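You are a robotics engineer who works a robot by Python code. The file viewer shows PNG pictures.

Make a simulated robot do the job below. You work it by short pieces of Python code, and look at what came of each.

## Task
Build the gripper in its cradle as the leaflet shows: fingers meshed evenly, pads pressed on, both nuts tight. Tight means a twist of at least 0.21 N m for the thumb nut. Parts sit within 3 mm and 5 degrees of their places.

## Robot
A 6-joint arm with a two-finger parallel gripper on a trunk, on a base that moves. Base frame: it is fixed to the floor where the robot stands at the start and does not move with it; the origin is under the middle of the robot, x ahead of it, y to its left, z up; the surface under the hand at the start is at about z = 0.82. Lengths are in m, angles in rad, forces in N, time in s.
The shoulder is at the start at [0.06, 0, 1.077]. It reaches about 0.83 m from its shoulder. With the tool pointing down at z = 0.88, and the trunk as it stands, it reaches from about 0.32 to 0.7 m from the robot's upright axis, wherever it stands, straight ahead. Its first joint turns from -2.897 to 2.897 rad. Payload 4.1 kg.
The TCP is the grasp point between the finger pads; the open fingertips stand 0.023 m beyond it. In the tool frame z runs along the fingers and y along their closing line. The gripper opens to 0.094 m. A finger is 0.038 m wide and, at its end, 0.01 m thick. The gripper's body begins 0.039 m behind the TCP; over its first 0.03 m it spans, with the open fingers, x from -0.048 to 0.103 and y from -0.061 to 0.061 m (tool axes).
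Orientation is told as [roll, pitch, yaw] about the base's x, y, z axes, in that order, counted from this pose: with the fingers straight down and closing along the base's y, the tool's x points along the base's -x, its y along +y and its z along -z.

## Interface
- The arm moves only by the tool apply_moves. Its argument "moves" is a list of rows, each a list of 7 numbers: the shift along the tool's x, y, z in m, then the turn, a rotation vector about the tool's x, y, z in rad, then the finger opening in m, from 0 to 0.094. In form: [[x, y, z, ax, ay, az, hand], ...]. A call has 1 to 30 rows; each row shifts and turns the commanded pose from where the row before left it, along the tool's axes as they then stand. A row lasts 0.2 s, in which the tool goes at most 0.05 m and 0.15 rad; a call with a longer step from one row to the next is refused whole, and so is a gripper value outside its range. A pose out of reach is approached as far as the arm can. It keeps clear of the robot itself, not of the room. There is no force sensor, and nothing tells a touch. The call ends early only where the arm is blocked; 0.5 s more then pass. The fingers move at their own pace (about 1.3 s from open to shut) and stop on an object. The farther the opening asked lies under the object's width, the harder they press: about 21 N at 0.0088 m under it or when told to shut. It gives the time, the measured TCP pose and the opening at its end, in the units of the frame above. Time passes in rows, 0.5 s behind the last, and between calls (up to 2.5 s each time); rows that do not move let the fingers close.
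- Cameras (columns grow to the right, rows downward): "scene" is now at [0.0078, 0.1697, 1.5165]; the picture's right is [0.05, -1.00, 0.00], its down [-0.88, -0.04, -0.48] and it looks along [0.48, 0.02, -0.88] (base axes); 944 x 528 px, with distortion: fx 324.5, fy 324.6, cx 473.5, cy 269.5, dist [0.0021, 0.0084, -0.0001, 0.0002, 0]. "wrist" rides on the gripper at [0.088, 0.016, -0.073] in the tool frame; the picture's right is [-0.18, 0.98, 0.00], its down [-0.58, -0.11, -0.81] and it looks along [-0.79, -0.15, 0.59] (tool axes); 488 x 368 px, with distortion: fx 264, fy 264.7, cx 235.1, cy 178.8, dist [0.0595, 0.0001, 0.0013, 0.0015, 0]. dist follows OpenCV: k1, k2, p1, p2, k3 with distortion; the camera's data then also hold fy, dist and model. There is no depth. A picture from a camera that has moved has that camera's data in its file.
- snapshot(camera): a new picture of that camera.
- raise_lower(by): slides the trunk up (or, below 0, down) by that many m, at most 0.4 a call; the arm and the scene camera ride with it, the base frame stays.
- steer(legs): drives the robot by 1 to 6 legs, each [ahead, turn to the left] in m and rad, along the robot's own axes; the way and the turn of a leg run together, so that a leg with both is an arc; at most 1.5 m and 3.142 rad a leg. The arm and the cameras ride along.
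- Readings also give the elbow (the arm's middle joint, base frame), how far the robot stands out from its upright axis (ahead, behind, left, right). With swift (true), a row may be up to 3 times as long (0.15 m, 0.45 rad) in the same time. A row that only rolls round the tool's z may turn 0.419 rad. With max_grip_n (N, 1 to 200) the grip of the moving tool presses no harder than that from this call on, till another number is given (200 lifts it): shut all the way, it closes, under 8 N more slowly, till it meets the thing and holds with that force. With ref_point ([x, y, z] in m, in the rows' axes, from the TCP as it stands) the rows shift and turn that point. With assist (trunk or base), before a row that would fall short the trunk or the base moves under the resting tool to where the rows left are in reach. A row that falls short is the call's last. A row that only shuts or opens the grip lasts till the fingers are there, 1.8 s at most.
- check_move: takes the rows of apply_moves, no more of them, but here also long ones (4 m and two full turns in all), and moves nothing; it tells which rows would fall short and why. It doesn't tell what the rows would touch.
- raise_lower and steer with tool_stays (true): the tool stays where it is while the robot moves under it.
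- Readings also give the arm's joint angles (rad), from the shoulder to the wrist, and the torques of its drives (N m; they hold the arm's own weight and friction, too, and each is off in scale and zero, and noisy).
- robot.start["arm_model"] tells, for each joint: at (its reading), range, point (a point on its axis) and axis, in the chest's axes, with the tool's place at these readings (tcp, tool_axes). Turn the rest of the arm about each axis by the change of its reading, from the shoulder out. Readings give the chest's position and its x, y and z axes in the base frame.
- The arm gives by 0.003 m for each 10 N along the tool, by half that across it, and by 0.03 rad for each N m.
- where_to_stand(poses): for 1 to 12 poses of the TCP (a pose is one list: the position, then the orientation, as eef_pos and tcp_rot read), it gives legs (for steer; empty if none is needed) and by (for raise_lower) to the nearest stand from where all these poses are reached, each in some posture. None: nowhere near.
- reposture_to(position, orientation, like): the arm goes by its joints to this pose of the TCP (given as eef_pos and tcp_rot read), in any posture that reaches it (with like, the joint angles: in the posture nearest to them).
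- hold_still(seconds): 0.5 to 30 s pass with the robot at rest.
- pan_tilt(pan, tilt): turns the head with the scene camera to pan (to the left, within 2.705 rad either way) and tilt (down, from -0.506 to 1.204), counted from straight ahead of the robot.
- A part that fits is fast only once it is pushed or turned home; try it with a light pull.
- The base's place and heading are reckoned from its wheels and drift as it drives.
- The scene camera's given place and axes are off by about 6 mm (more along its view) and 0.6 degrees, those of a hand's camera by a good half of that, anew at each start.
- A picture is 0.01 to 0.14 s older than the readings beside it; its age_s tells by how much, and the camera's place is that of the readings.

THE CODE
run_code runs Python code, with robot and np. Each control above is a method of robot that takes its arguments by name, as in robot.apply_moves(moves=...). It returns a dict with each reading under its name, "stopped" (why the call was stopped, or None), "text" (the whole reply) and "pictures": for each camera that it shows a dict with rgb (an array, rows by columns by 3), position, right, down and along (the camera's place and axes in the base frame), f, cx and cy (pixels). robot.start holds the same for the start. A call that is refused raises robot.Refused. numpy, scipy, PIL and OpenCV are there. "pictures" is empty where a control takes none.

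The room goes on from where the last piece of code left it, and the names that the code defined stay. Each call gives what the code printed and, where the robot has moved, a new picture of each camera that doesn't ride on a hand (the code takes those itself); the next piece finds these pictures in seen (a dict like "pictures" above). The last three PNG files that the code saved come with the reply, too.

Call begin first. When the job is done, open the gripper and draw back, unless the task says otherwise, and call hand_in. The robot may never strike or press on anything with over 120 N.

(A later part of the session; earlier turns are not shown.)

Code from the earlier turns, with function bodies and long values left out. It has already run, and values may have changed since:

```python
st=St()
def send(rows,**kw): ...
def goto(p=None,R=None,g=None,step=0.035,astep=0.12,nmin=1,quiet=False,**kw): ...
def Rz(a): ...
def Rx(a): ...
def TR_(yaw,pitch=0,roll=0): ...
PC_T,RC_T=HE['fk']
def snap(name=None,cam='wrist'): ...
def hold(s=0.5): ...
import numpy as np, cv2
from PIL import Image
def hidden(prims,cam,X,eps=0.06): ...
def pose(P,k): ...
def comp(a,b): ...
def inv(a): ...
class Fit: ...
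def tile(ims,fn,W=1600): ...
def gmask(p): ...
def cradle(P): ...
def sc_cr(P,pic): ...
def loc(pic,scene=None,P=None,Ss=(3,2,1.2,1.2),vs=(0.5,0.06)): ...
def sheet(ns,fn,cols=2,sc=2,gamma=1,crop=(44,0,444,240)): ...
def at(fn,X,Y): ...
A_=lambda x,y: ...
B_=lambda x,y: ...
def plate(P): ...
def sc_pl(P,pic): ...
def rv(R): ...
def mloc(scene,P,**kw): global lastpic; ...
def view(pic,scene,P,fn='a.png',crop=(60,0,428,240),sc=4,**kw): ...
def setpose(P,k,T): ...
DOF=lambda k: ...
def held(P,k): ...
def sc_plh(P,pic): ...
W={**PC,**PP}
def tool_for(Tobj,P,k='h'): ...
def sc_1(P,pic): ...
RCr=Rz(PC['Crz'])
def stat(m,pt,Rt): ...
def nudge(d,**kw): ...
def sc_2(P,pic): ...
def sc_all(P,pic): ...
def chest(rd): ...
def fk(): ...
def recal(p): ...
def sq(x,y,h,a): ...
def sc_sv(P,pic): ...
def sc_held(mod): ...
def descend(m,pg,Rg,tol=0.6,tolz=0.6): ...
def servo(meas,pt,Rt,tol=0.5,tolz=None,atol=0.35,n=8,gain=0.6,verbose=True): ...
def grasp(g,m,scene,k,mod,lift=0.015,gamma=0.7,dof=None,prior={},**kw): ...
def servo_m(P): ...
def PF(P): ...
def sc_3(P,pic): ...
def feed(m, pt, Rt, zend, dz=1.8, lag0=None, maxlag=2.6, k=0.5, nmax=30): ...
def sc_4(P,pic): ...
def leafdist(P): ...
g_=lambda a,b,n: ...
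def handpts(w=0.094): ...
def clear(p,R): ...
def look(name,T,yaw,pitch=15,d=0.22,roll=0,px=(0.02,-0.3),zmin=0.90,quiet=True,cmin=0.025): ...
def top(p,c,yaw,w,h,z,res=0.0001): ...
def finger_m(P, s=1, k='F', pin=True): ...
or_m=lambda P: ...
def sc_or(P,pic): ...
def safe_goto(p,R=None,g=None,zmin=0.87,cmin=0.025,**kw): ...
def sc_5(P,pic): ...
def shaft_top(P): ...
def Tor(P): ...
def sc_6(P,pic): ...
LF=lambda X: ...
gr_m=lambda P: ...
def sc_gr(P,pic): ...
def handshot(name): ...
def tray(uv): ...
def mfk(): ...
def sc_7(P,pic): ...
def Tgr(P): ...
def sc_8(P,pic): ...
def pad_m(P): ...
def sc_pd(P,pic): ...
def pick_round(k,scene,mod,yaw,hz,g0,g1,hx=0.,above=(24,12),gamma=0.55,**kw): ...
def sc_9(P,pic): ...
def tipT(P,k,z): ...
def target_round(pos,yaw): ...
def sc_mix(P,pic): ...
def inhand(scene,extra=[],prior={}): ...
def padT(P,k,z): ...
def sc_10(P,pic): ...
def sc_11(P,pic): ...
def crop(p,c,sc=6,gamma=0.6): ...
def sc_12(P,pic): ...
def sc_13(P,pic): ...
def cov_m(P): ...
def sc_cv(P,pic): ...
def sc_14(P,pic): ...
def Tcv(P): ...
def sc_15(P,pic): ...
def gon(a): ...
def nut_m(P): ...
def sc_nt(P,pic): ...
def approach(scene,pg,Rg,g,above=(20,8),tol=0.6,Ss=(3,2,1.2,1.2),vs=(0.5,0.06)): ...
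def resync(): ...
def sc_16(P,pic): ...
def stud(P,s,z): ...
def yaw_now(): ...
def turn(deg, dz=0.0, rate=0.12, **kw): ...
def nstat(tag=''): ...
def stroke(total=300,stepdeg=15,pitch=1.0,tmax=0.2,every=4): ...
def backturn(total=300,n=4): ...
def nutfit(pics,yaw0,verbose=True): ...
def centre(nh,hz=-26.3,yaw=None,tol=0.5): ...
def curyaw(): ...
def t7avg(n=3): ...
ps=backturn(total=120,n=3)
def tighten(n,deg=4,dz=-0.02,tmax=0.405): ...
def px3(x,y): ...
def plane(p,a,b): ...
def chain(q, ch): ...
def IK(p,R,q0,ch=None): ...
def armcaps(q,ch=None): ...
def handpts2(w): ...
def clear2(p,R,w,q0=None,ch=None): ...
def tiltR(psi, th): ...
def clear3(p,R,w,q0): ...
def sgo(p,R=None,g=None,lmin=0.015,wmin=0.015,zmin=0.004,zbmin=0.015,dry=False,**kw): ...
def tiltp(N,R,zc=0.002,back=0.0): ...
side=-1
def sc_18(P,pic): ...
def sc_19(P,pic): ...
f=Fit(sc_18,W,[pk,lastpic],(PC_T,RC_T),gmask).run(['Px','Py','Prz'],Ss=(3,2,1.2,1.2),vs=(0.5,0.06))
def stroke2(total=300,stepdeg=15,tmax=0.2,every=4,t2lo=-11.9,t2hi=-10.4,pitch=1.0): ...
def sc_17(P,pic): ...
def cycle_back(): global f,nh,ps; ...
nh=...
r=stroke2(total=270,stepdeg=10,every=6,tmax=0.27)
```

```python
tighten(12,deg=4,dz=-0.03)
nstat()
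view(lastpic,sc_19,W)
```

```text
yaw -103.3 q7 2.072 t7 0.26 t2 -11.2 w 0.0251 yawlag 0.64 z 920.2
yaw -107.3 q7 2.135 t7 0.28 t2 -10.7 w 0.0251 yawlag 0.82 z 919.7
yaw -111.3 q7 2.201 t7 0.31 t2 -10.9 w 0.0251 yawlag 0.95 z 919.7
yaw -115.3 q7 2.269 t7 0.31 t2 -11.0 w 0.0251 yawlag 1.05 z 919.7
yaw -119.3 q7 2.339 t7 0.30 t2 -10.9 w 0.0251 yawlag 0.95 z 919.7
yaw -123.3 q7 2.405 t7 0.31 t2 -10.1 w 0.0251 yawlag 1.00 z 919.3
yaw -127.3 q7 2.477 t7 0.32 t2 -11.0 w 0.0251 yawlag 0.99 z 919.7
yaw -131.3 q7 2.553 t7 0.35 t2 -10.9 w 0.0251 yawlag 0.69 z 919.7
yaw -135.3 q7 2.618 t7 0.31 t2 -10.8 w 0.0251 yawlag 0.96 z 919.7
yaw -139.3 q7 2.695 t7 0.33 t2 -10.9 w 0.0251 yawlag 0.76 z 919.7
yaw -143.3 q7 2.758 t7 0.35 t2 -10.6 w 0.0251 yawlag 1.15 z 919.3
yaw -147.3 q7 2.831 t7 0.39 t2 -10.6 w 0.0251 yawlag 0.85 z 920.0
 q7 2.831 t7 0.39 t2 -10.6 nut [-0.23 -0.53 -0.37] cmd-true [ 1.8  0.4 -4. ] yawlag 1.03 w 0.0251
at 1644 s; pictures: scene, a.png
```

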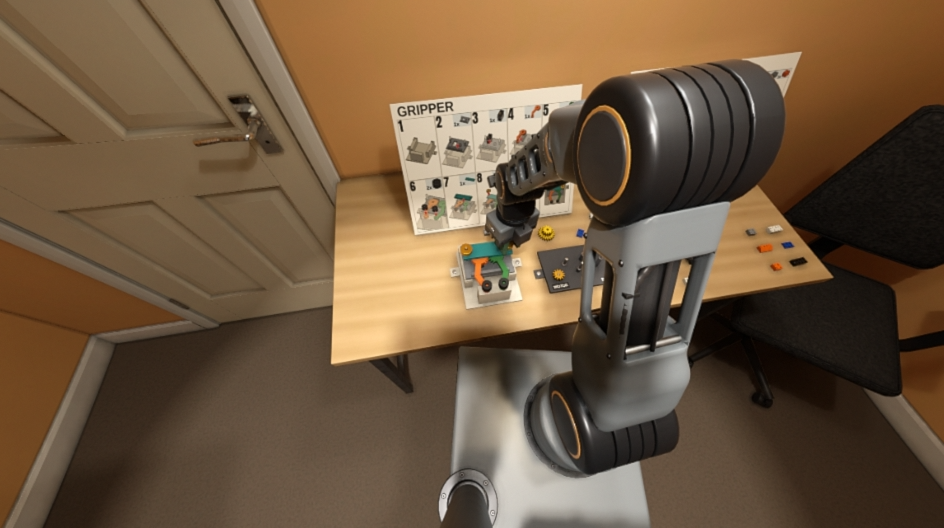

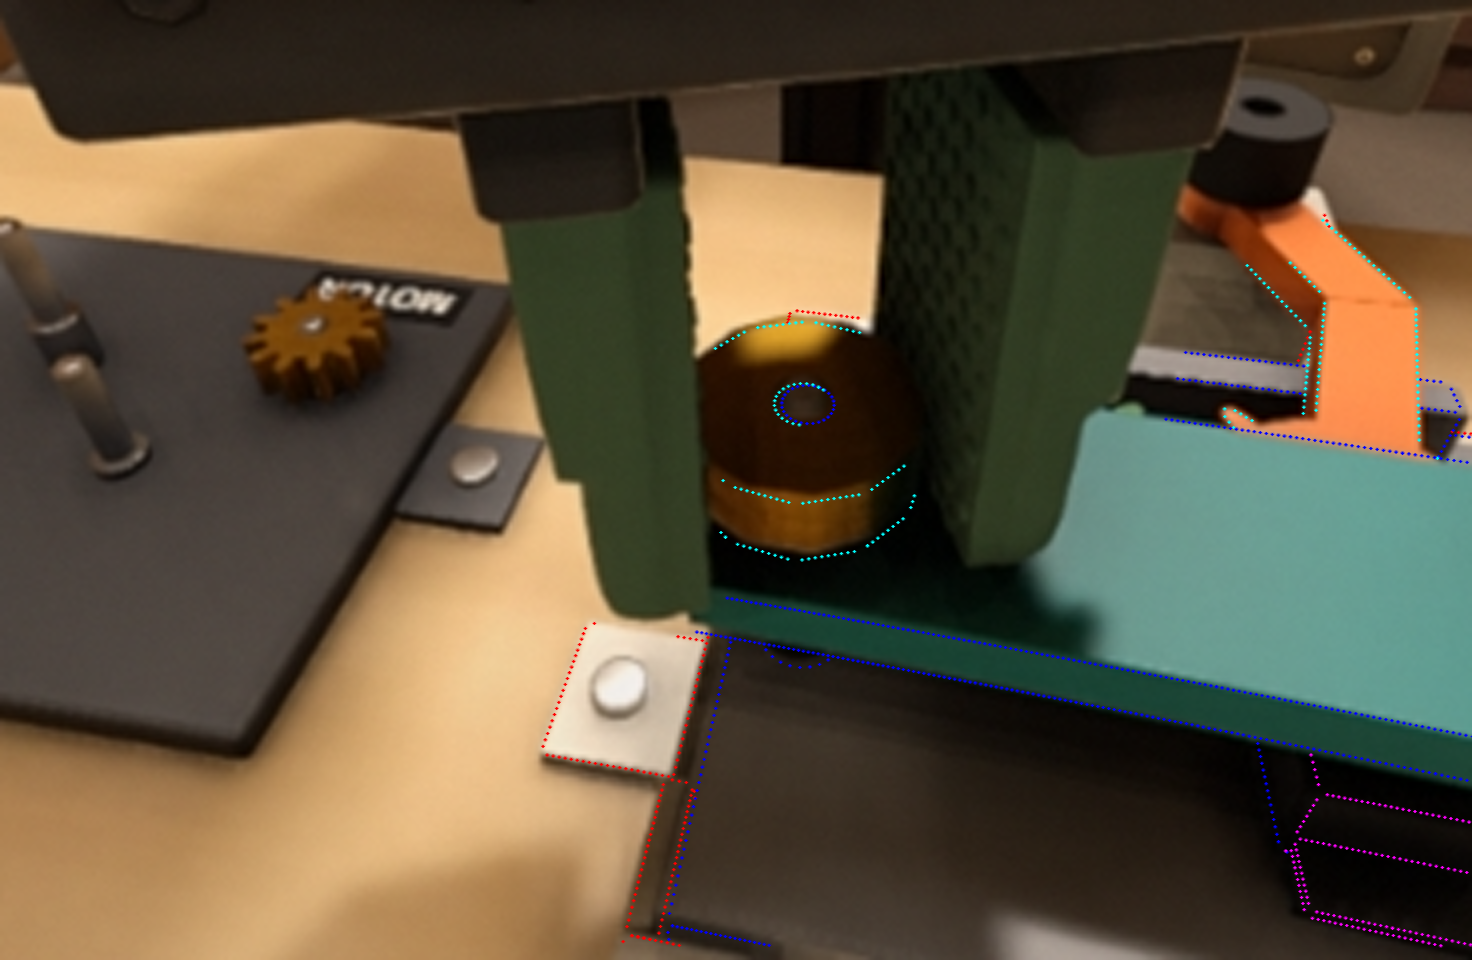

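```python
nudge([0,0,1.2])
goto(g=0.040,quiet=True); hold(.5)
turn(-150-8); hold(.5); y0=curyaw(); print(y0)
pq=snap()
f=Fit(sc_18,W,[pq],(PC_T,RC_T),gmask).run(['Px','Py','Prz'],Ss=(3,2,1.2,1.2),vs=(0.5,0.06))
for k in ['Px','Py','Prz']: W[k]=f.P[k]
centre(0.2,hz=-26.2,yaw=y0)
goto(g=0.0,quiet=True); hold(0.8); nstat('gripped')
nudge([0,0,-0.8])
tighten(11,deg=4,dz=-0.05,tmax=0.415)
nstat()
view(lastpic,sc_19,W)
```

```text
10.718237953287781
n [680] med|r| [0.2]
Px -0.21(0.14)  Py -0.28(0.12)  Prz -0.49(0.08)
 servo 5 err [-0.27 -0.59  0.39] [0.16 0.22 0.05] cmd-true [-0.1  0.5 -2. ]
gripped q7 0.105 t7 0.05 t2 -12.4 nut [-0.87  0.4  -1.31] cmd-true [ 0.9  0.7 -1.6] yawlag 0.20 w 0.0271
yaw 6.4 q7 0.169 t7 0.24 t2 -12.2 w 0.0271 yawlag 0.74 z 919.3
yaw 2.4 q7 0.237 t7 0.20 t2 -12.1 w 0.027 yawlag 0.84 z 918.5
yaw -1.6 q7 0.307 t7 0.15 t2 -12.1 w 0.0264 yawlag 0.83 z 918.5
yaw -5.6 q7 0.380 t7 0.07 t2 -12.0 w 0.0261 yawlag 0.65 z 918.5
yaw -9.6 q7 0.456 t7 0.22 t2 -11.8 w 0.0256 yawlag 0.50 z 919.0
yaw -13.6 q7 0.515 t7 0.35 t2 -12.6 w 0.0255 yawlag 1.17 z 919.0
yaw -17.6 q7 0.588 t7 0.37 t2 -11.8 w 0.0255 yawlag 0.87 z 918.6
yaw -21.6 q7 0.653 t7 0.40 t2 -11.4 w 0.0255 yawlag 0.91 z 918.8
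yaw -25.6 q7 0.721 t7 0.39 t2 -11.9 w 0.0255 yawlag 1.02 z 918.5
yaw -29.6 q7 0.794 t7 0.43 t2 -11.7 w 0.0255 yawlag 0.83 z 918.5
yaw -33.6 q7 0.862 t7 0.46 t2 -12.0 w 0.0255 yawlag 0.94 z 919.3
 q7 0.862 t7 0.46 t2 -12.0 nut [-0.76  1.   -1.  ] cmd-true [ 1.   0.4 -3.3] yawlag 1.02 w 0.0255
at 1664 s; pictures: scene, a.png
```

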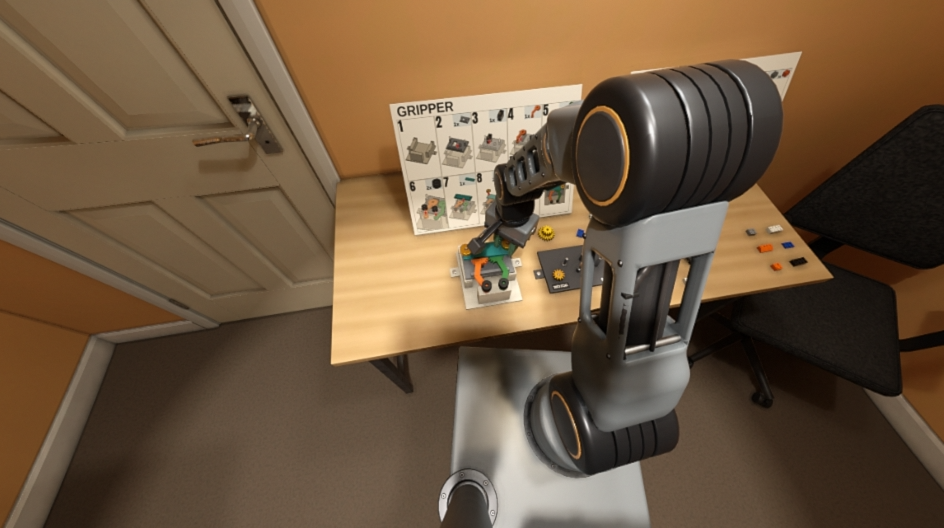

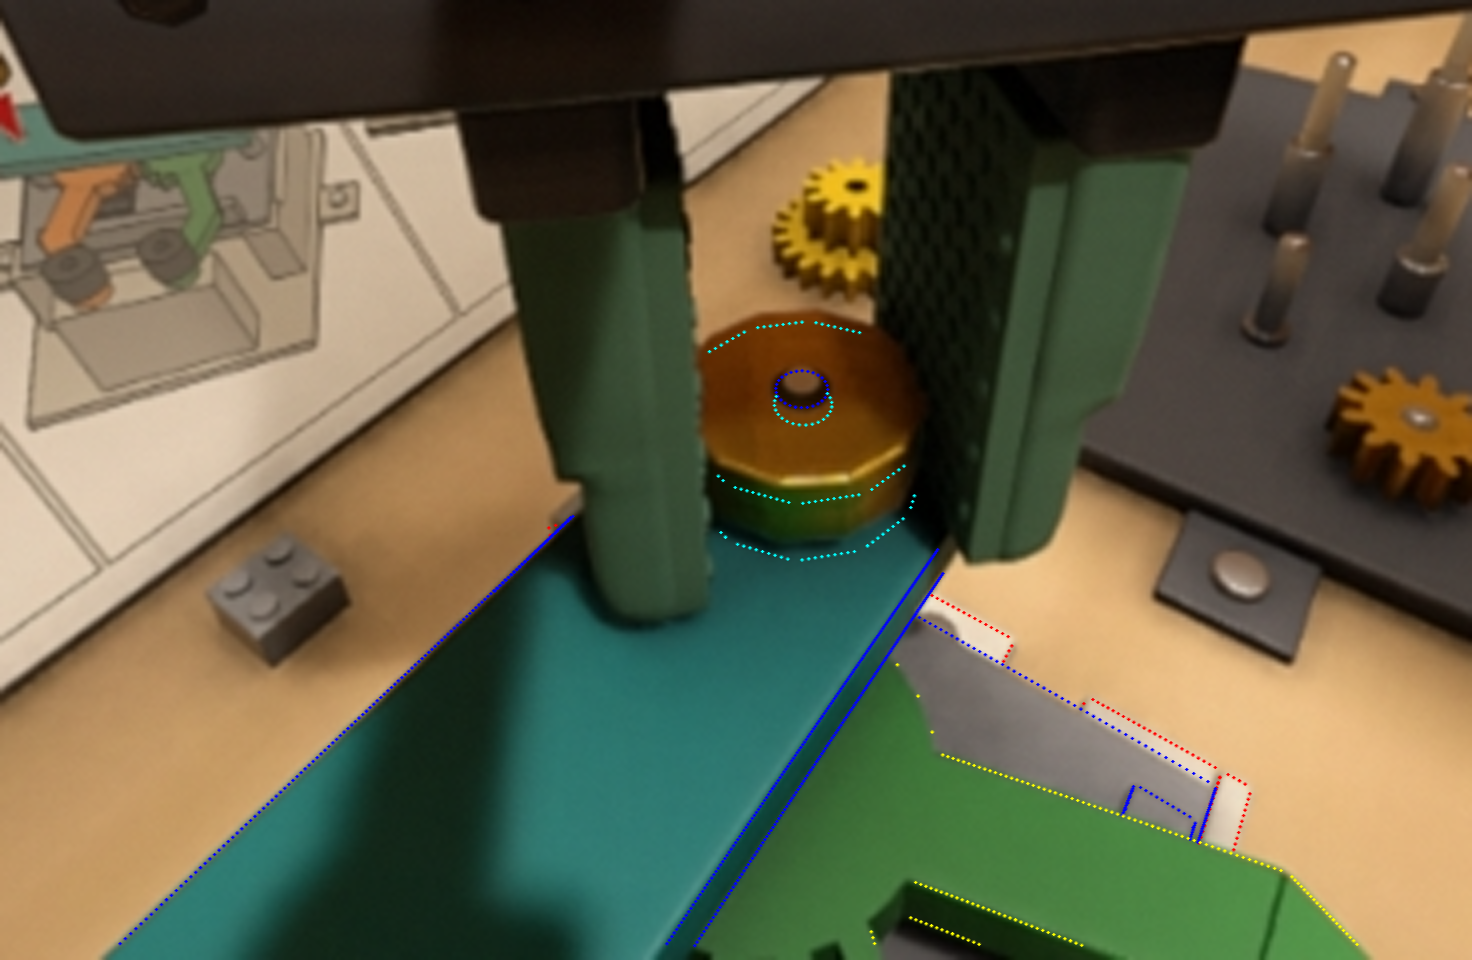

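```python
nudge([0,0,1.0])
goto(g=0.042,quiet=True); hold(0.5)
goto(st.p+[0,0,0.05],step=0.01,quiet=True); hold(0.5); resync()
goto(g=0.09,quiet=True)
T=(PF(W)[0]@[-35,0,25]+PF(W)[1])*1e-3
pa=[look('z1',T,-45,pitch=5,d=0.24),look('z2',T,13,pitch=5,d=0.25),look('z3',T,70,pitch=5,d=0.24),look('z4',T,110,pitch=0,d=0.24)]
pa=[p for p in pa if p is not None]
def sc_20(P,pic): return sc_15(P,pic)+[((Rz(P['N1rz']),stud(P,1,P['N1z'])),nut_m(P),'w'),((Rz(P['N2rz']),stud(P,-1,P['N2z'])),nut_m(P),'w')]
P=dict(W); P['N1z']=P['N2z']=36.5; P['N2rz']=-22+30
f=Fit(sc_20,P,pa,(PC_T,RC_T),gmask).run(['Px','Py','Pz','Prz','Prx','Pry','Kx','Ky','Kz','Krz','Krx','Ox','Oy','Gx','Gy','Orz','Grz','Oz','Gz','N1z','N2z','N1rz','N2rz','D1','D2'],Ss=(4,3,2,1.2,1.2),vs=(0.5,0.06))
ims=[f.draw(i,crop=(74,0,414,230),sc=2) for i in range(len(pa))]
sheet(['z1','z2','z3','z4'],'a.png',cols=2,sc=2)
while len(ims)<4: ims.append(ims[0]*0)
Image.fromarray(np.vstack([np.hstack(ims[:2]),np.hstack(ims[2:4])])).save('b.png')
```

```text
resync [-2.2 -0.4  1.9] [-0.07 -0.01  0.54]
n [1272, 1087, 1339, 1153] med|r| [0.2, 0.24, 0.24, 0.22]
Px 0.10(0.07)  Py -0.05(0.06)  Pz 35.95(0.13)  Prz -0.45(0.06)  Prx 0.03(0.10)  Pry 0.16(0.10)  Kx 7.46(0.11)  Ky -0.57(0.14)  Kz 29.19(0.20)  Krz -1.14(0.14)  Krx -0.21(0.27)  Ox -5.65(0.08)  Oy 20.21(0.11)  Gx -5.67(0.08)  Gy -19.74(0.12)  Orz 1.94(0.13)  Grz -0.33(0.13)  Oz 20.70(0.17)  Gz 20.73(0.17)  N1z 36.29(0.18)  N2z 36.39(0.18)  N1rz -1.05(2.72)  N2rz 14.56(2.31)  D1 7.79(0.17)  D2 7.68(0.18)
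at 1681 s; pictures: scene, a.png, b.png
```

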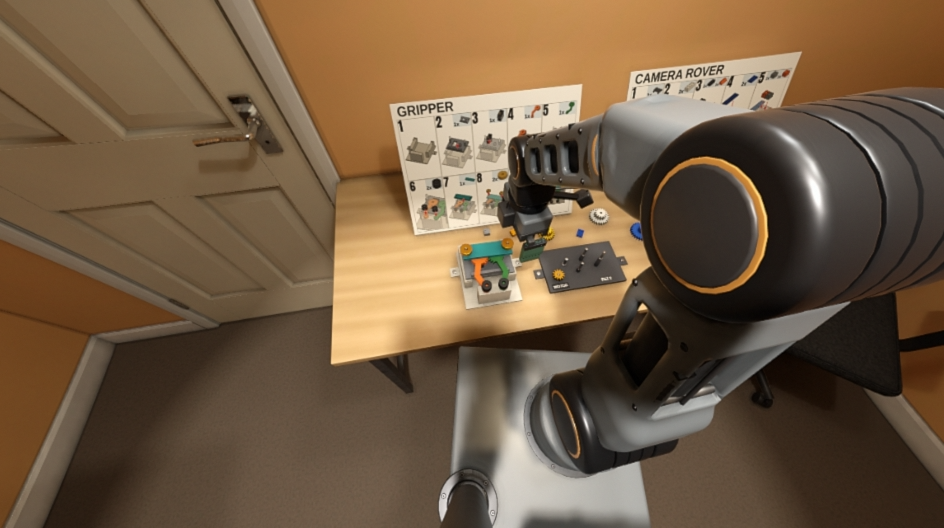

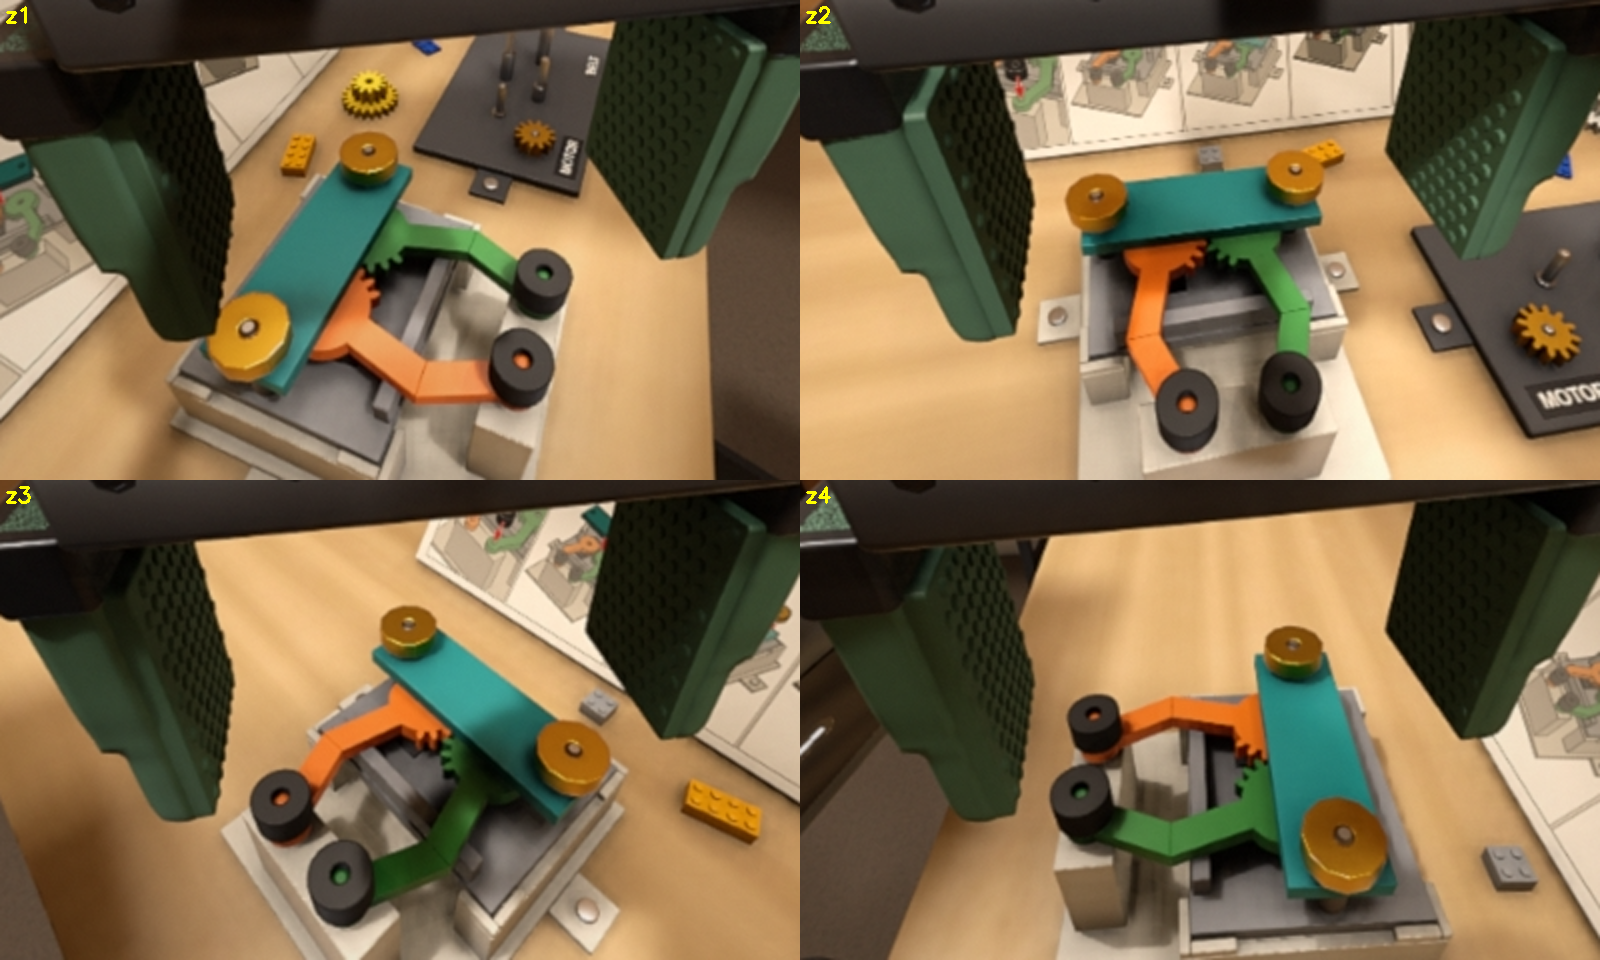

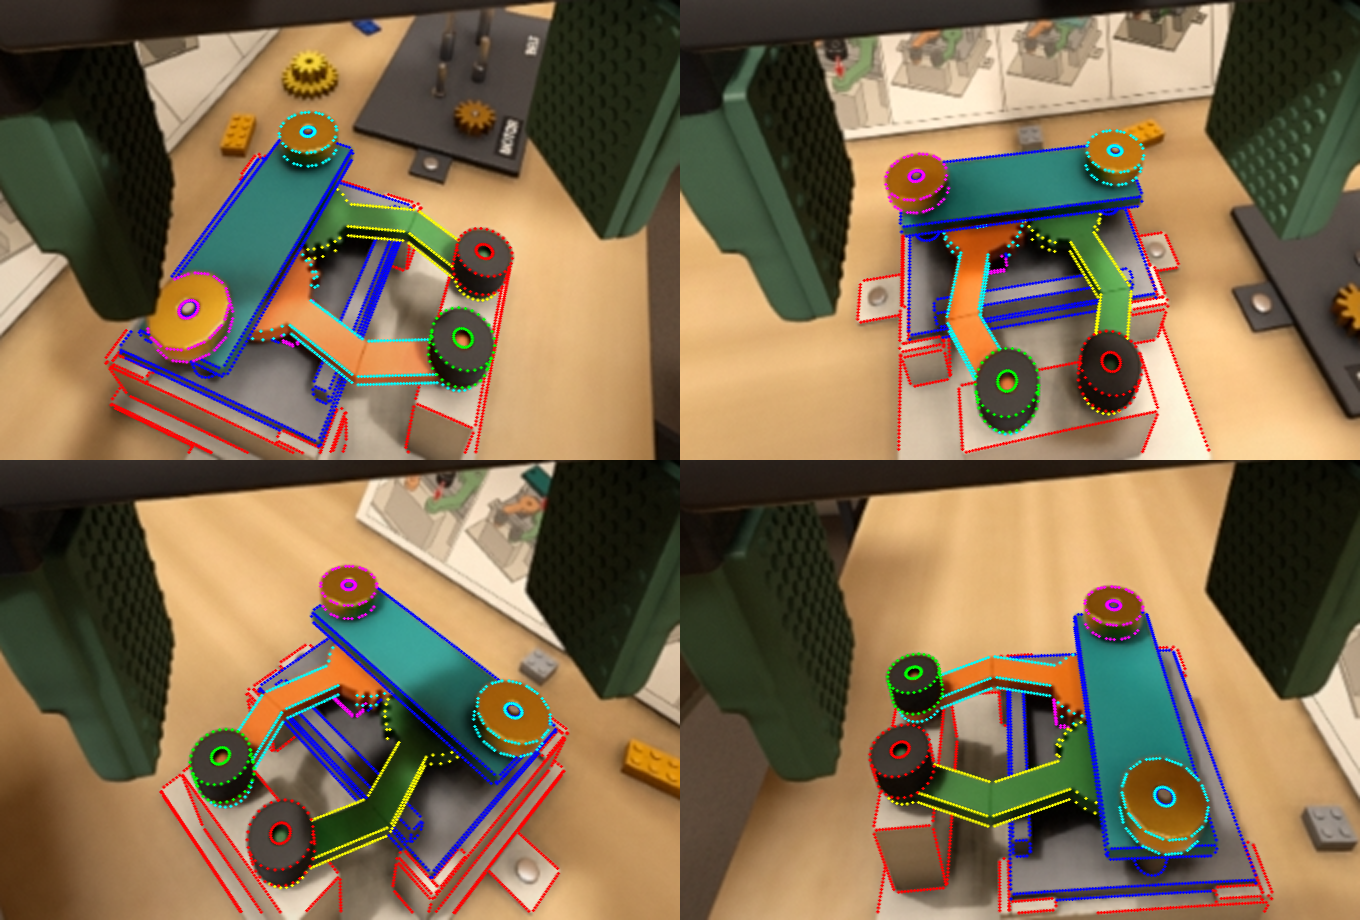

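```python
for k in ['Px','Py','Prz','Kx','Ky','Krz','Orz','Grz','N1rz','N2rz']: W[k]=f.P[k]
W['N1z']=W['N2z']=36.5
side=1
m=mloc(sc_20,W,vs=(0.5,0.06))
Rt=TR_(22); pt=stud(W,1,36.5)+[0,0,26.6]
sgo(pt*1e-3+[0,0,0.05],Rt,g=0.042); hold(.6); resync()
goto(pt*1e-3+[0,0,0.018],step=0.008,quiet=True); hold(.5)
servo(m,pt+[0,0,18],Rt,tol=0.8)
nudge([0,0,-13],step=0.003); servo(m,pt+[0,0,5],Rt,tol=0.8)
nudge([0,0,-4],step=0.002); servo(m,pt,Rt,tol=0.6,tolz=0.7,n=5)
goto(g=0.0,quiet=True); hold(0.8); nstat('gripped')
nudge([0,0,-0.8])
tighten(9,deg=3.5,dz=-0.05,tmax=0.37)
nstat()
view(lastpic,sc_20,W)
```

```text
clear leafH,leafA,wall,zf,zb,err [ 0.129  0.199  0.291  0.127  0.189 -0.   ] q [-0.53  0.31  0.    2.06  0.    0.77  0.14]
resync [ 1.3  1.2 -0.6] [-0.05 -0.07 -0.03]
 servo 3 err [ 0.16 -0.39  0.08] [ 0.08 -0.02  0.01] cmd-true [-1.3  1.7 -0.6]
 servo 5 err [0.24 0.3  0.04] [ 0.08  0.01 -0.01] cmd-true [-0.3  1.3  0.3]
 servo 5 err [0.26 0.35 0.17] [ 0.11 -0.01  0.01] cmd-true [-0.5  1.2 -0. ]
gripped q7 0.145 t7 0.06 t2 -12.9 nut [-0.95 -0.13 -0.37] cmd-true [-0.1  1.2 -0.1] yawlag 0.06 w 0.0266
yaw 18.5 q7 0.201 t7 0.32 t2 -11.3 w 0.0267 yawlag 0.35 z 919.0
yaw 15.0 q7 0.262 t7 0.30 t2 -12.4 w 0.0271 yawlag 0.35 z 918.7
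yaw 11.5 q7 0.319 t7 0.29 t2 -12.5 w 0.0271 yawlag 0.54 z 918.6
yaw 8.0 q7 0.379 t7 0.25 t2 -12.1 w 0.0269 yawlag 0.30 z 918.9
yaw 4.5 q7 0.443 t7 0.19 t2 -12.5 w 0.0267 yawlag 0.09 z 918.2
yaw 1.0 q7 0.515 t7 0.10 t2 -11.6 w 0.0267 yawlag 0.07 z 918.7
yaw -2.5 q7 0.571 t7 0.11 t2 -12.2 w 0.0261 yawlag 0.01 z 918.1
yaw -6.0 q7 0.637 t7 0.03 t2 -12.7 w 0.0259 yawlag -0.18 z 917.9
yaw -9.5 q7 0.695 t7 0.21 t2 -12.9 w 0.0254 yawlag 0.11 z 918.1
 q7 0.695 t7 0.21 t2 -12.9 nut [-0.72  0.32 -1.54] cmd-true [-0.2  1.1 -0.2] yawlag 0.32 w 0.0254
at 1711 s; pictures: scene, a.png
```

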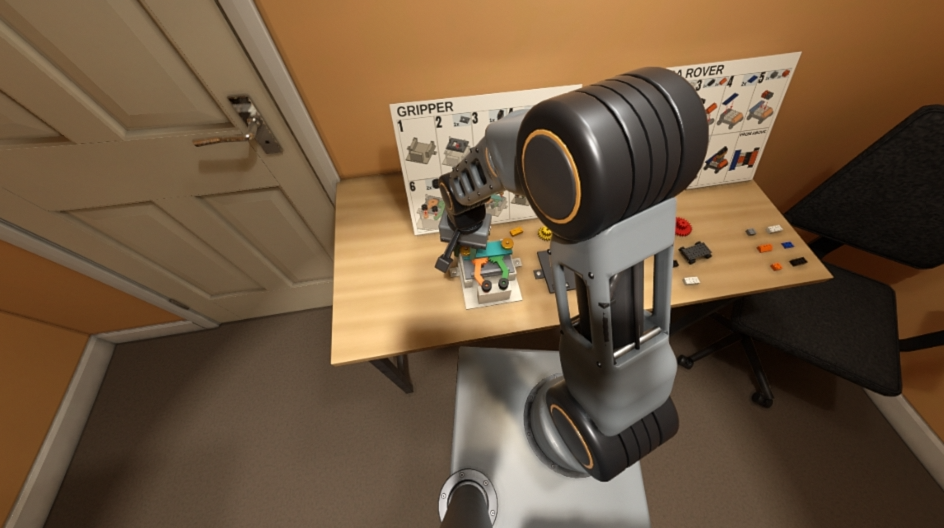

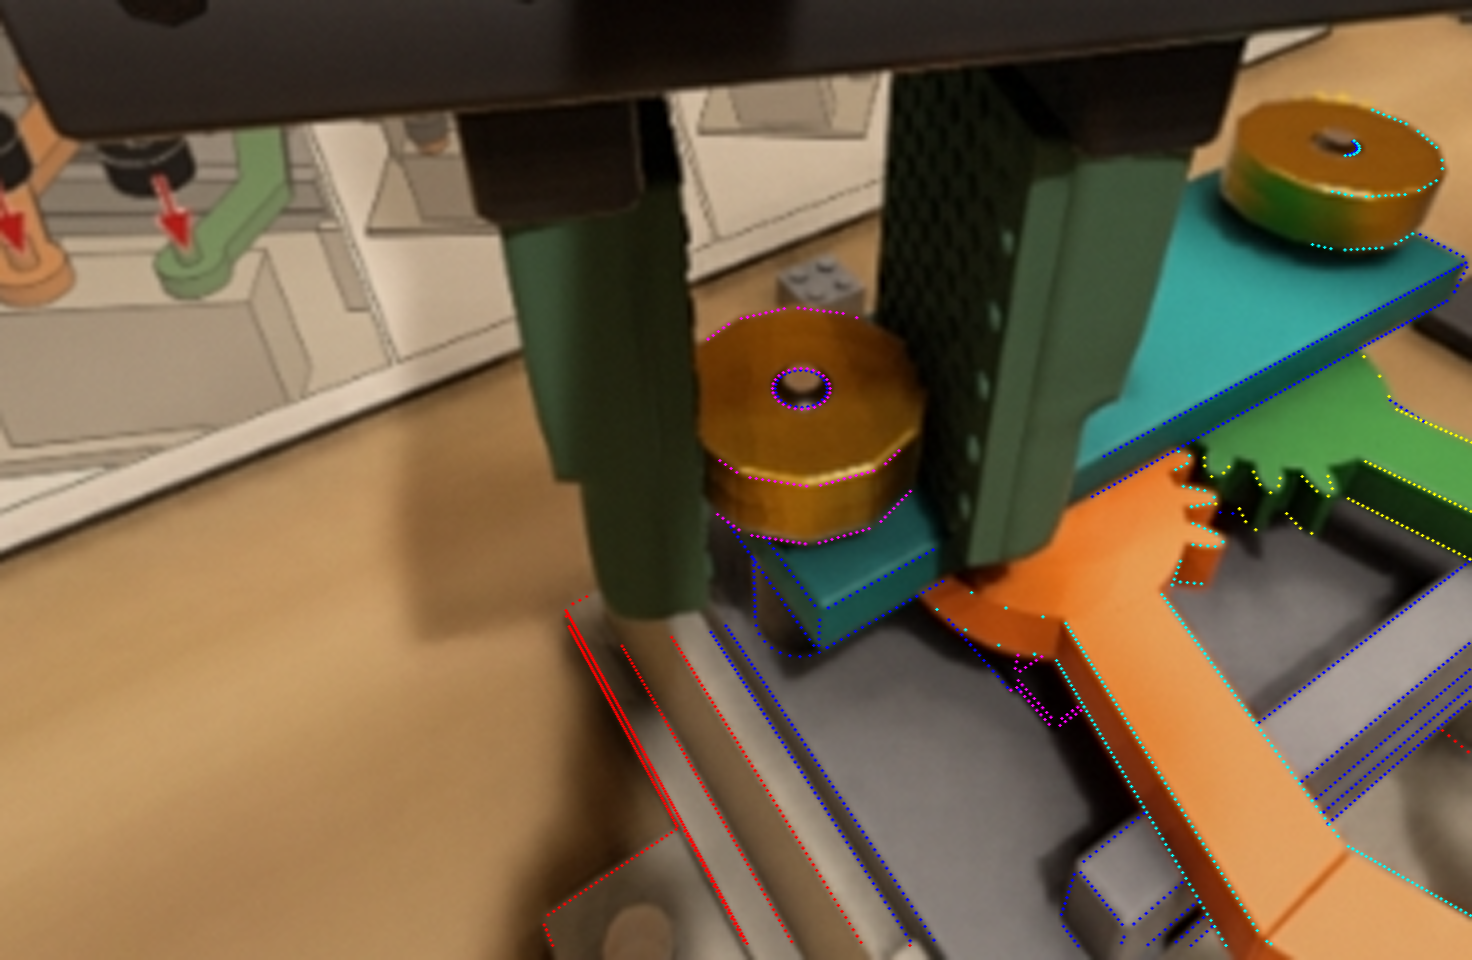

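```python
tighten(3,deg=3,dz=-0.03,tmax=0.39)
nstat()
view(lastpic,sc_20,W)
```

```text
yaw -12.5 q7 0.738 t7 0.38 t2 -12.9 w 0.0254 yawlag 0.70 z 918.1
yaw -15.5 q7 0.789 t7 0.46 t2 -12.5 w 0.0253 yawlag 0.66 z 917.9
 q7 0.789 t7 0.46 t2 -12.5 nut [-0.68  0.32 -1.68] cmd-true [-0.2  1.1 -0.1] yawlag 0.87 w 0.0253
at 1712 s; pictures: scene, a.png
```

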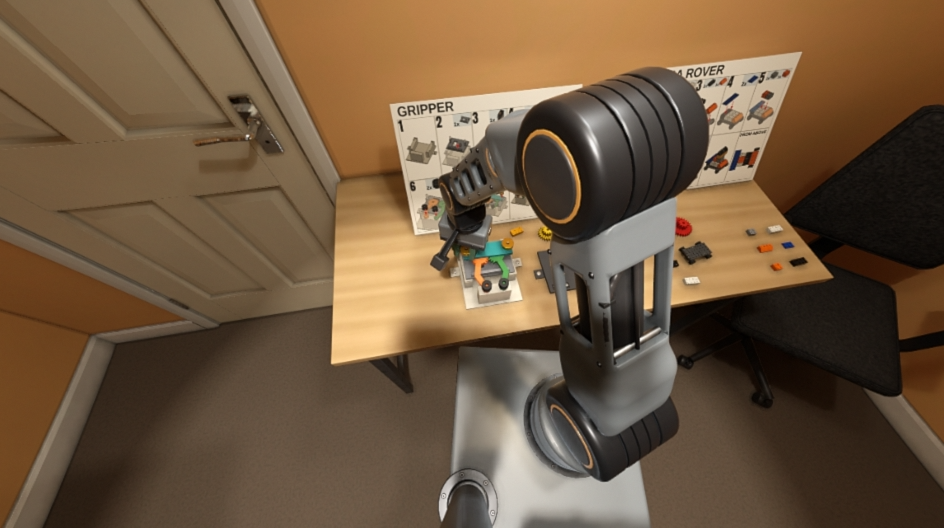

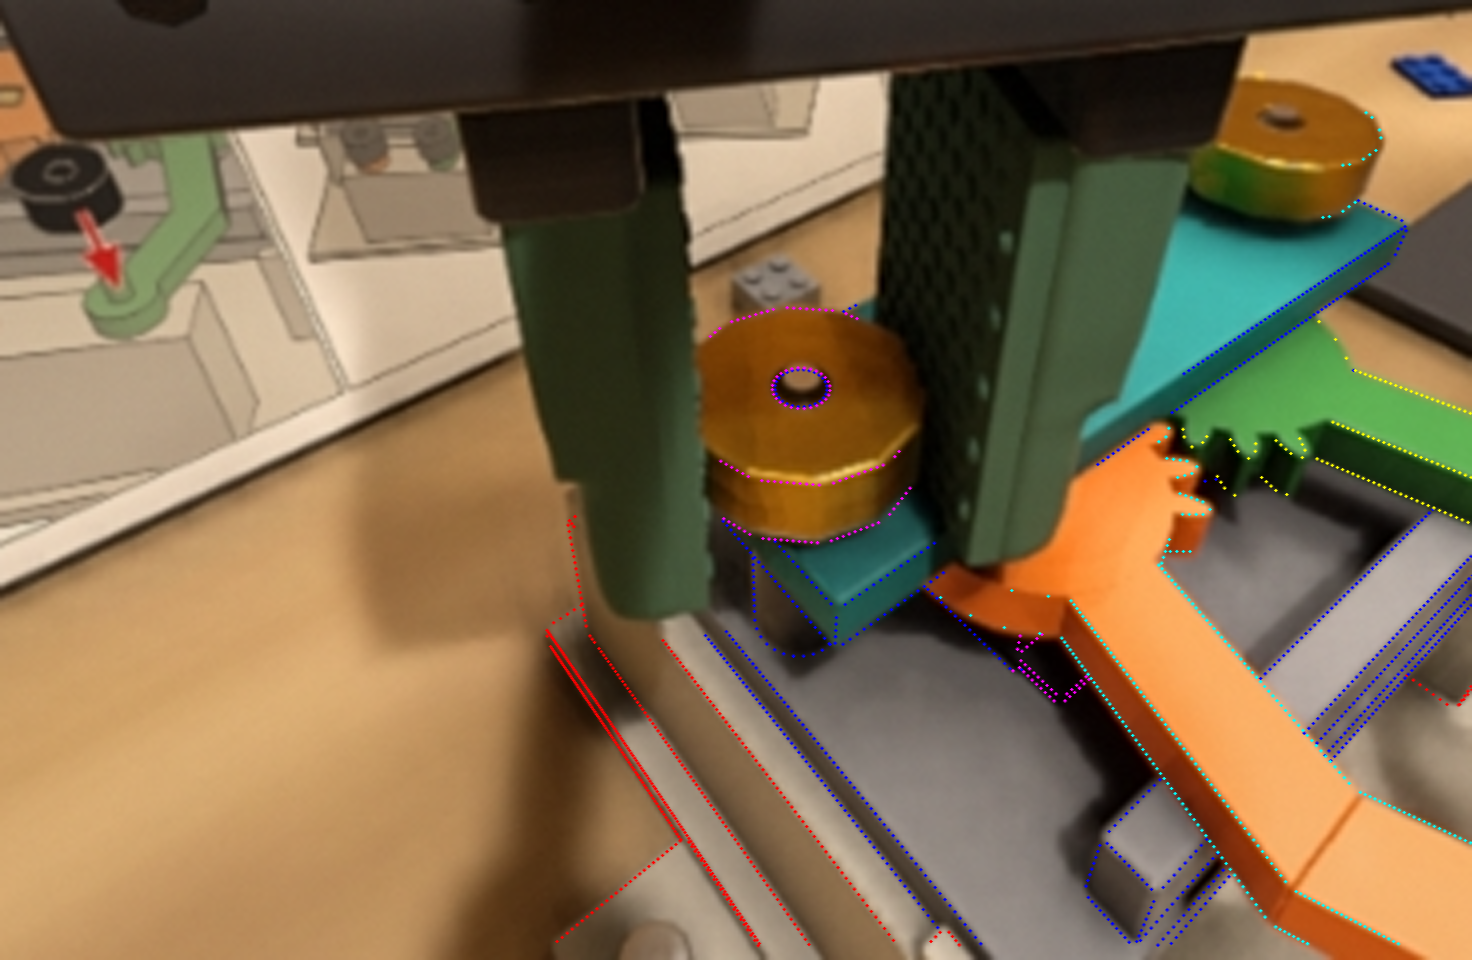

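```python
turn(-1.5)
goto(g=0.042,quiet=True); hold(0.5)
goto(st.p+[0,0,0.05],step=0.01,quiet=True); hold(0.5); resync()
goto(g=0.09,quiet=True)
pa=[look('y1',T,-45,pitch=5,d=0.23),look('y3',T,70,pitch=5,d=0.23),look('y2',T,13,pitch=5,d=0.24)]
pa=[p for p in pa if p is not None]
f=Fit(sc_20,W,pa,(PC_T,RC_T),gmask).run(['Px','Py','Pz','Prz','Ox','Oy','Gx','Gy','Orz','Grz','N1rz','N2rz'],Ss=(4,3,2,1.2,1.2),vs=(0.5,0.06))
def padpos(P,k):
    T_=comp(PF(P),pose(P,k)); return T_[0]@np.array([-P['FL'],0,0])+T_[1]
for k in 'OG': print(k,'pad in plate',np.round(PF(f.P)[0].T@(padpos(f.P,k)-PF(f.P)[1]),2),'in cradle',np.round(RCr.T@(padpos(f.P,k)-[W['Cx'],W['Cy'],W['Cz']]),2))
Image.fromarray(f.draw(len(pa)-1,crop=(74,0,414,240),sc=4)).save('b.png')
```

```text
resync [ 1.4 -0.  -0.1] [ 0.15 -0.25 -0.27]
n [1271, 1378, 1108] med|r| [0.22, 0.24, 0.22]
Px 0.24(0.07)  Py -0.40(0.05)  Pz 36.08(0.13)  Prz -0.08(0.06)  Ox -5.52(0.07)  Oy 20.21(0.12)  Gx -5.65(0.08)  Gy -19.87(0.14)  Orz 2.00(0.12)  Grz -0.93(0.13)  N1rz -3.84(2.58)  N2rz 17.44(3.19)
O pad in plate [-83.59  17.48  20.57] in cradle [-83.32  17.2   56.66]
G pad in plate [-83.75 -18.6   20.51] in cradle [-83.53 -18.89  56.62]
at 1728 s; pictures: scene, b.png
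```

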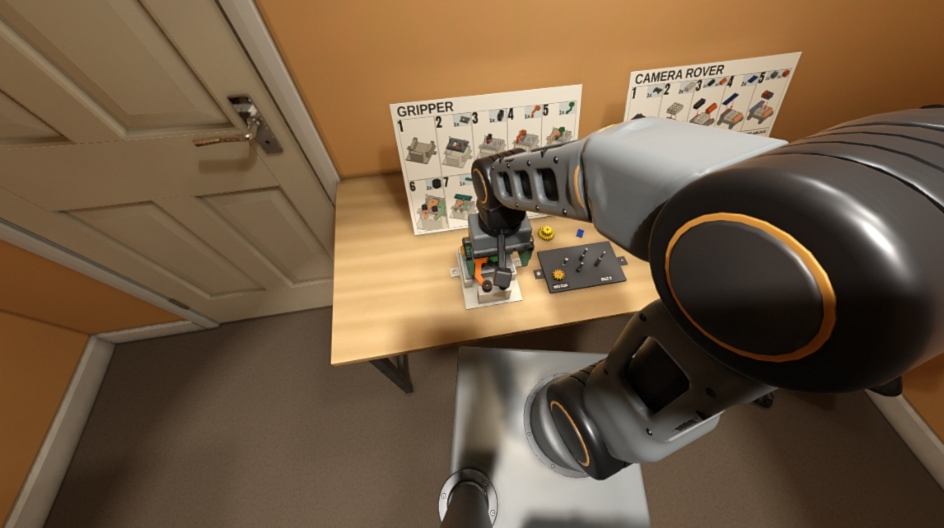

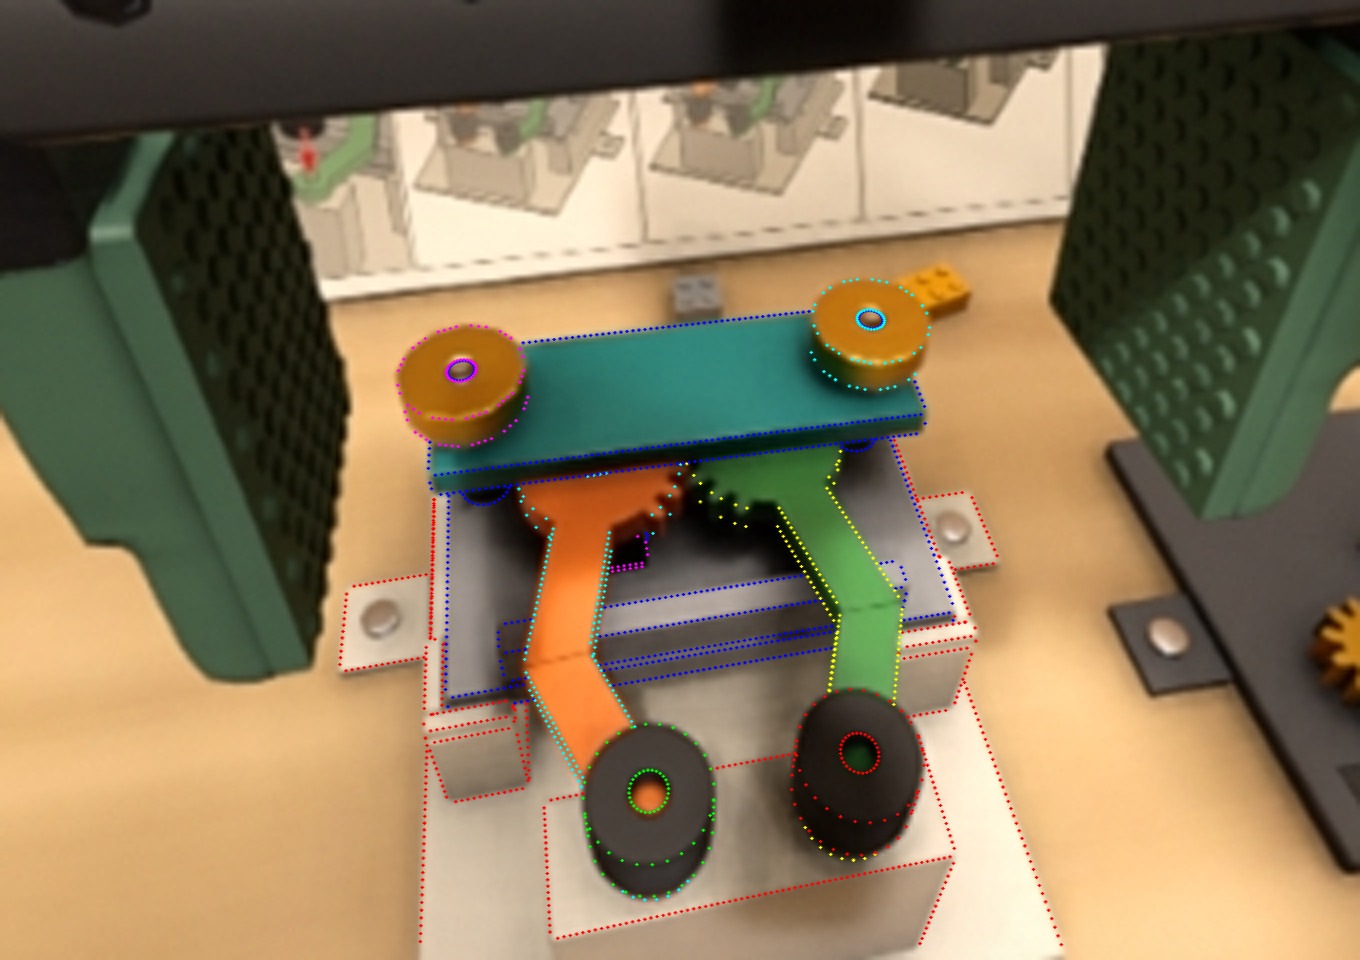

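```python
for k in ['Px','Py','Prz','Ox','Oy','Gx','Gy','Orz','Grz','N1rz','N2rz']: W[k]=f.P[k]
m=mloc(sc_20,W,vs=(0.5,0.06))
Rt=TR_(13.0); pt=PF(W)[0]@[-83.6,20.2,58.5]+PF(W)[1]; print(pt)
resync()
sgo(pt*1e-3+[0,0,0.04],Rt,g=0.0312); hold(.8); resync()
goto(pt*1e-3+[0,0,0.017],step=0.008,quiet=True); hold(.5)
servo(m,pt+[0,0,17],Rt,tol=0.6)
nudge([0,0,-7],step=0.003); servo(m,pt+[0,0,10],Rt,tol=0.45)
print(st.last['gripper_width'])
view(lastpic,sc_20,W)
```

```text
[315.0143 150.2121 915.0059]
resync [-0.8 -1.2  0.3] [-0.19  0.12  0.29]
clear leafH,leafA,wall,zf,zb,err [ 0.215  0.272  0.365  0.113  0.175 -0.   ] q [-0.53  0.1   0.    2.41 -0.    0.63  0.3 ]
resync [ 0.7 -0.7 -0.2] [0.08 0.07 0.27]
 servo 1 err [0.13 0.26 0.88] [-0.12 -0.09 -0.18] cmd-true [ 1.6 -0.1 -0.6]
 servo 2 err [ 0.05 -0.2   0.58] [-0.13 -0.08 -0.19] cmd-true [ 0.9 -0.6  0.3]
0.031
at 1736 s; pictures: scene, a.png
```

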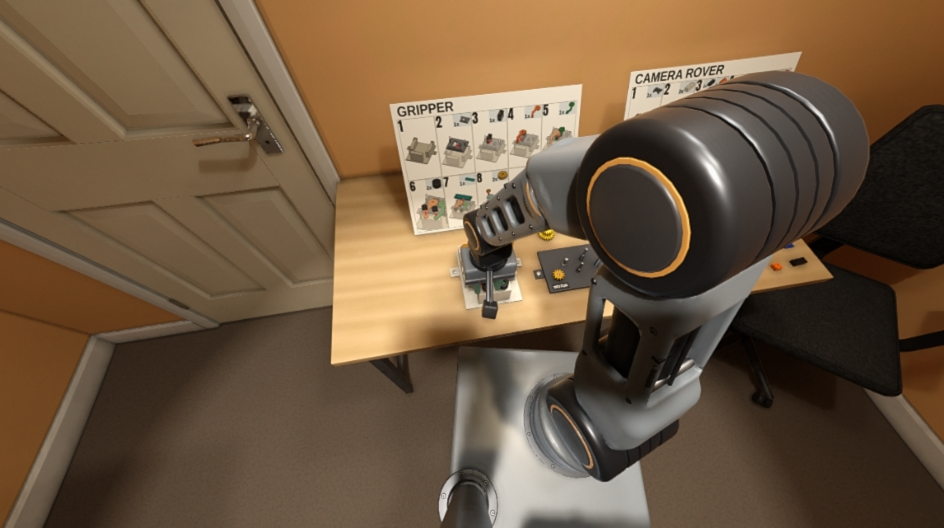

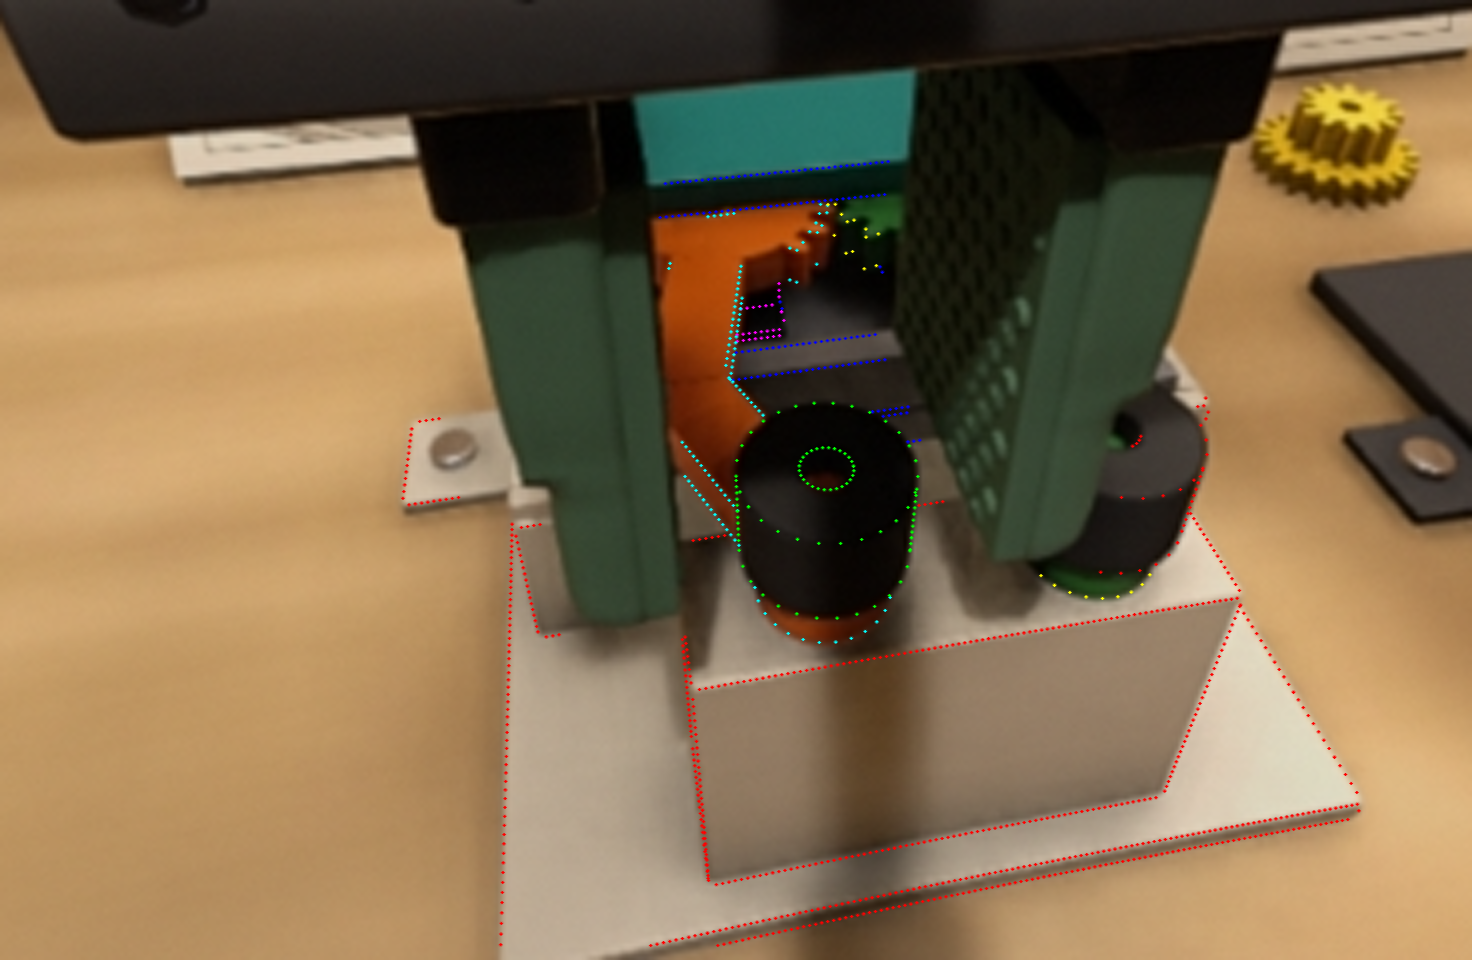

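```python
ok,e=feed(m,pt,Rt,0.5,dz=2.0,maxlag=1.8); print(ok)
if ok:
    servo(m,pt,Rt,tol=0.4,tolz=1.2,n=4)
    send([[0,0,0,0,0,0,0.0265]],max_grip_n=6); hold(.6); print(st.last['gripper_width'])
    send([[0,0,0,0,0,0,0.0218]]); hold(1.0); print(st.last['gripper_width'])
    pc=snap('adj1')
    f=Fit(sc_20,W,[pc],(PC_T,RC_T),gmask).run(['Orz','Grz'],Ss=(7,5,3,2,1.2,1.2),vs=(0.5,0.06))
    Image.fromarray(f.draw(0,crop=(60,0,428,240),sc=4)).save('a.png')
```

```text
at [1.03 0.11 8.34] [0.13 0.08 0.18] cmd-true [-0.3 -0.8 -0.7] [0.02, -9.24, 0.22, -4.6, 0.02, -0.01, 0.05] 0.031
at [-0.21 -0.63  6.28] [0.13 0.09 0.25] cmd-true [ 0.5 -0.  -0.6] [0.24, -9.36, 0.36, -4.6, 0.05, 0.01, 0.08] 0.031
at [-0.21 -0.53  4.19] [0.13 0.08 0.25] cmd-true [ 0.6  0.2 -0.5] [0.22, -9.69, 0.32, -4.46, 0.03, -0.01, 0.04] 0.031
at [-0.21 -0.44  1.6 ] [0.13 0.08 0.25] cmd-true [0.7 0.4 0.1] [0.24, -9.7, 0.39, -4.4, 0.03, -0.07, 0.05] 0.031
at [-0.    0.65  0.57] [0.12 0.09 0.21] cmd-true [ 0.6 -0.5  0. ] [0.25, -9.51, 0.24, -4.44, 0.01, -0.05, 0.04] 0.031
True
 servo 2 err [ 0.13  0.21 -0.37] [-0.14 -0.05  0.34] cmd-true [ 0.8 -0.3  0.2]
0.028
0.022
n [600] med|r| [0.37]
Orz 0.05(0.13)  Grz -0.83(0.11)
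at 1747 s; pictures: scene, a.png
```

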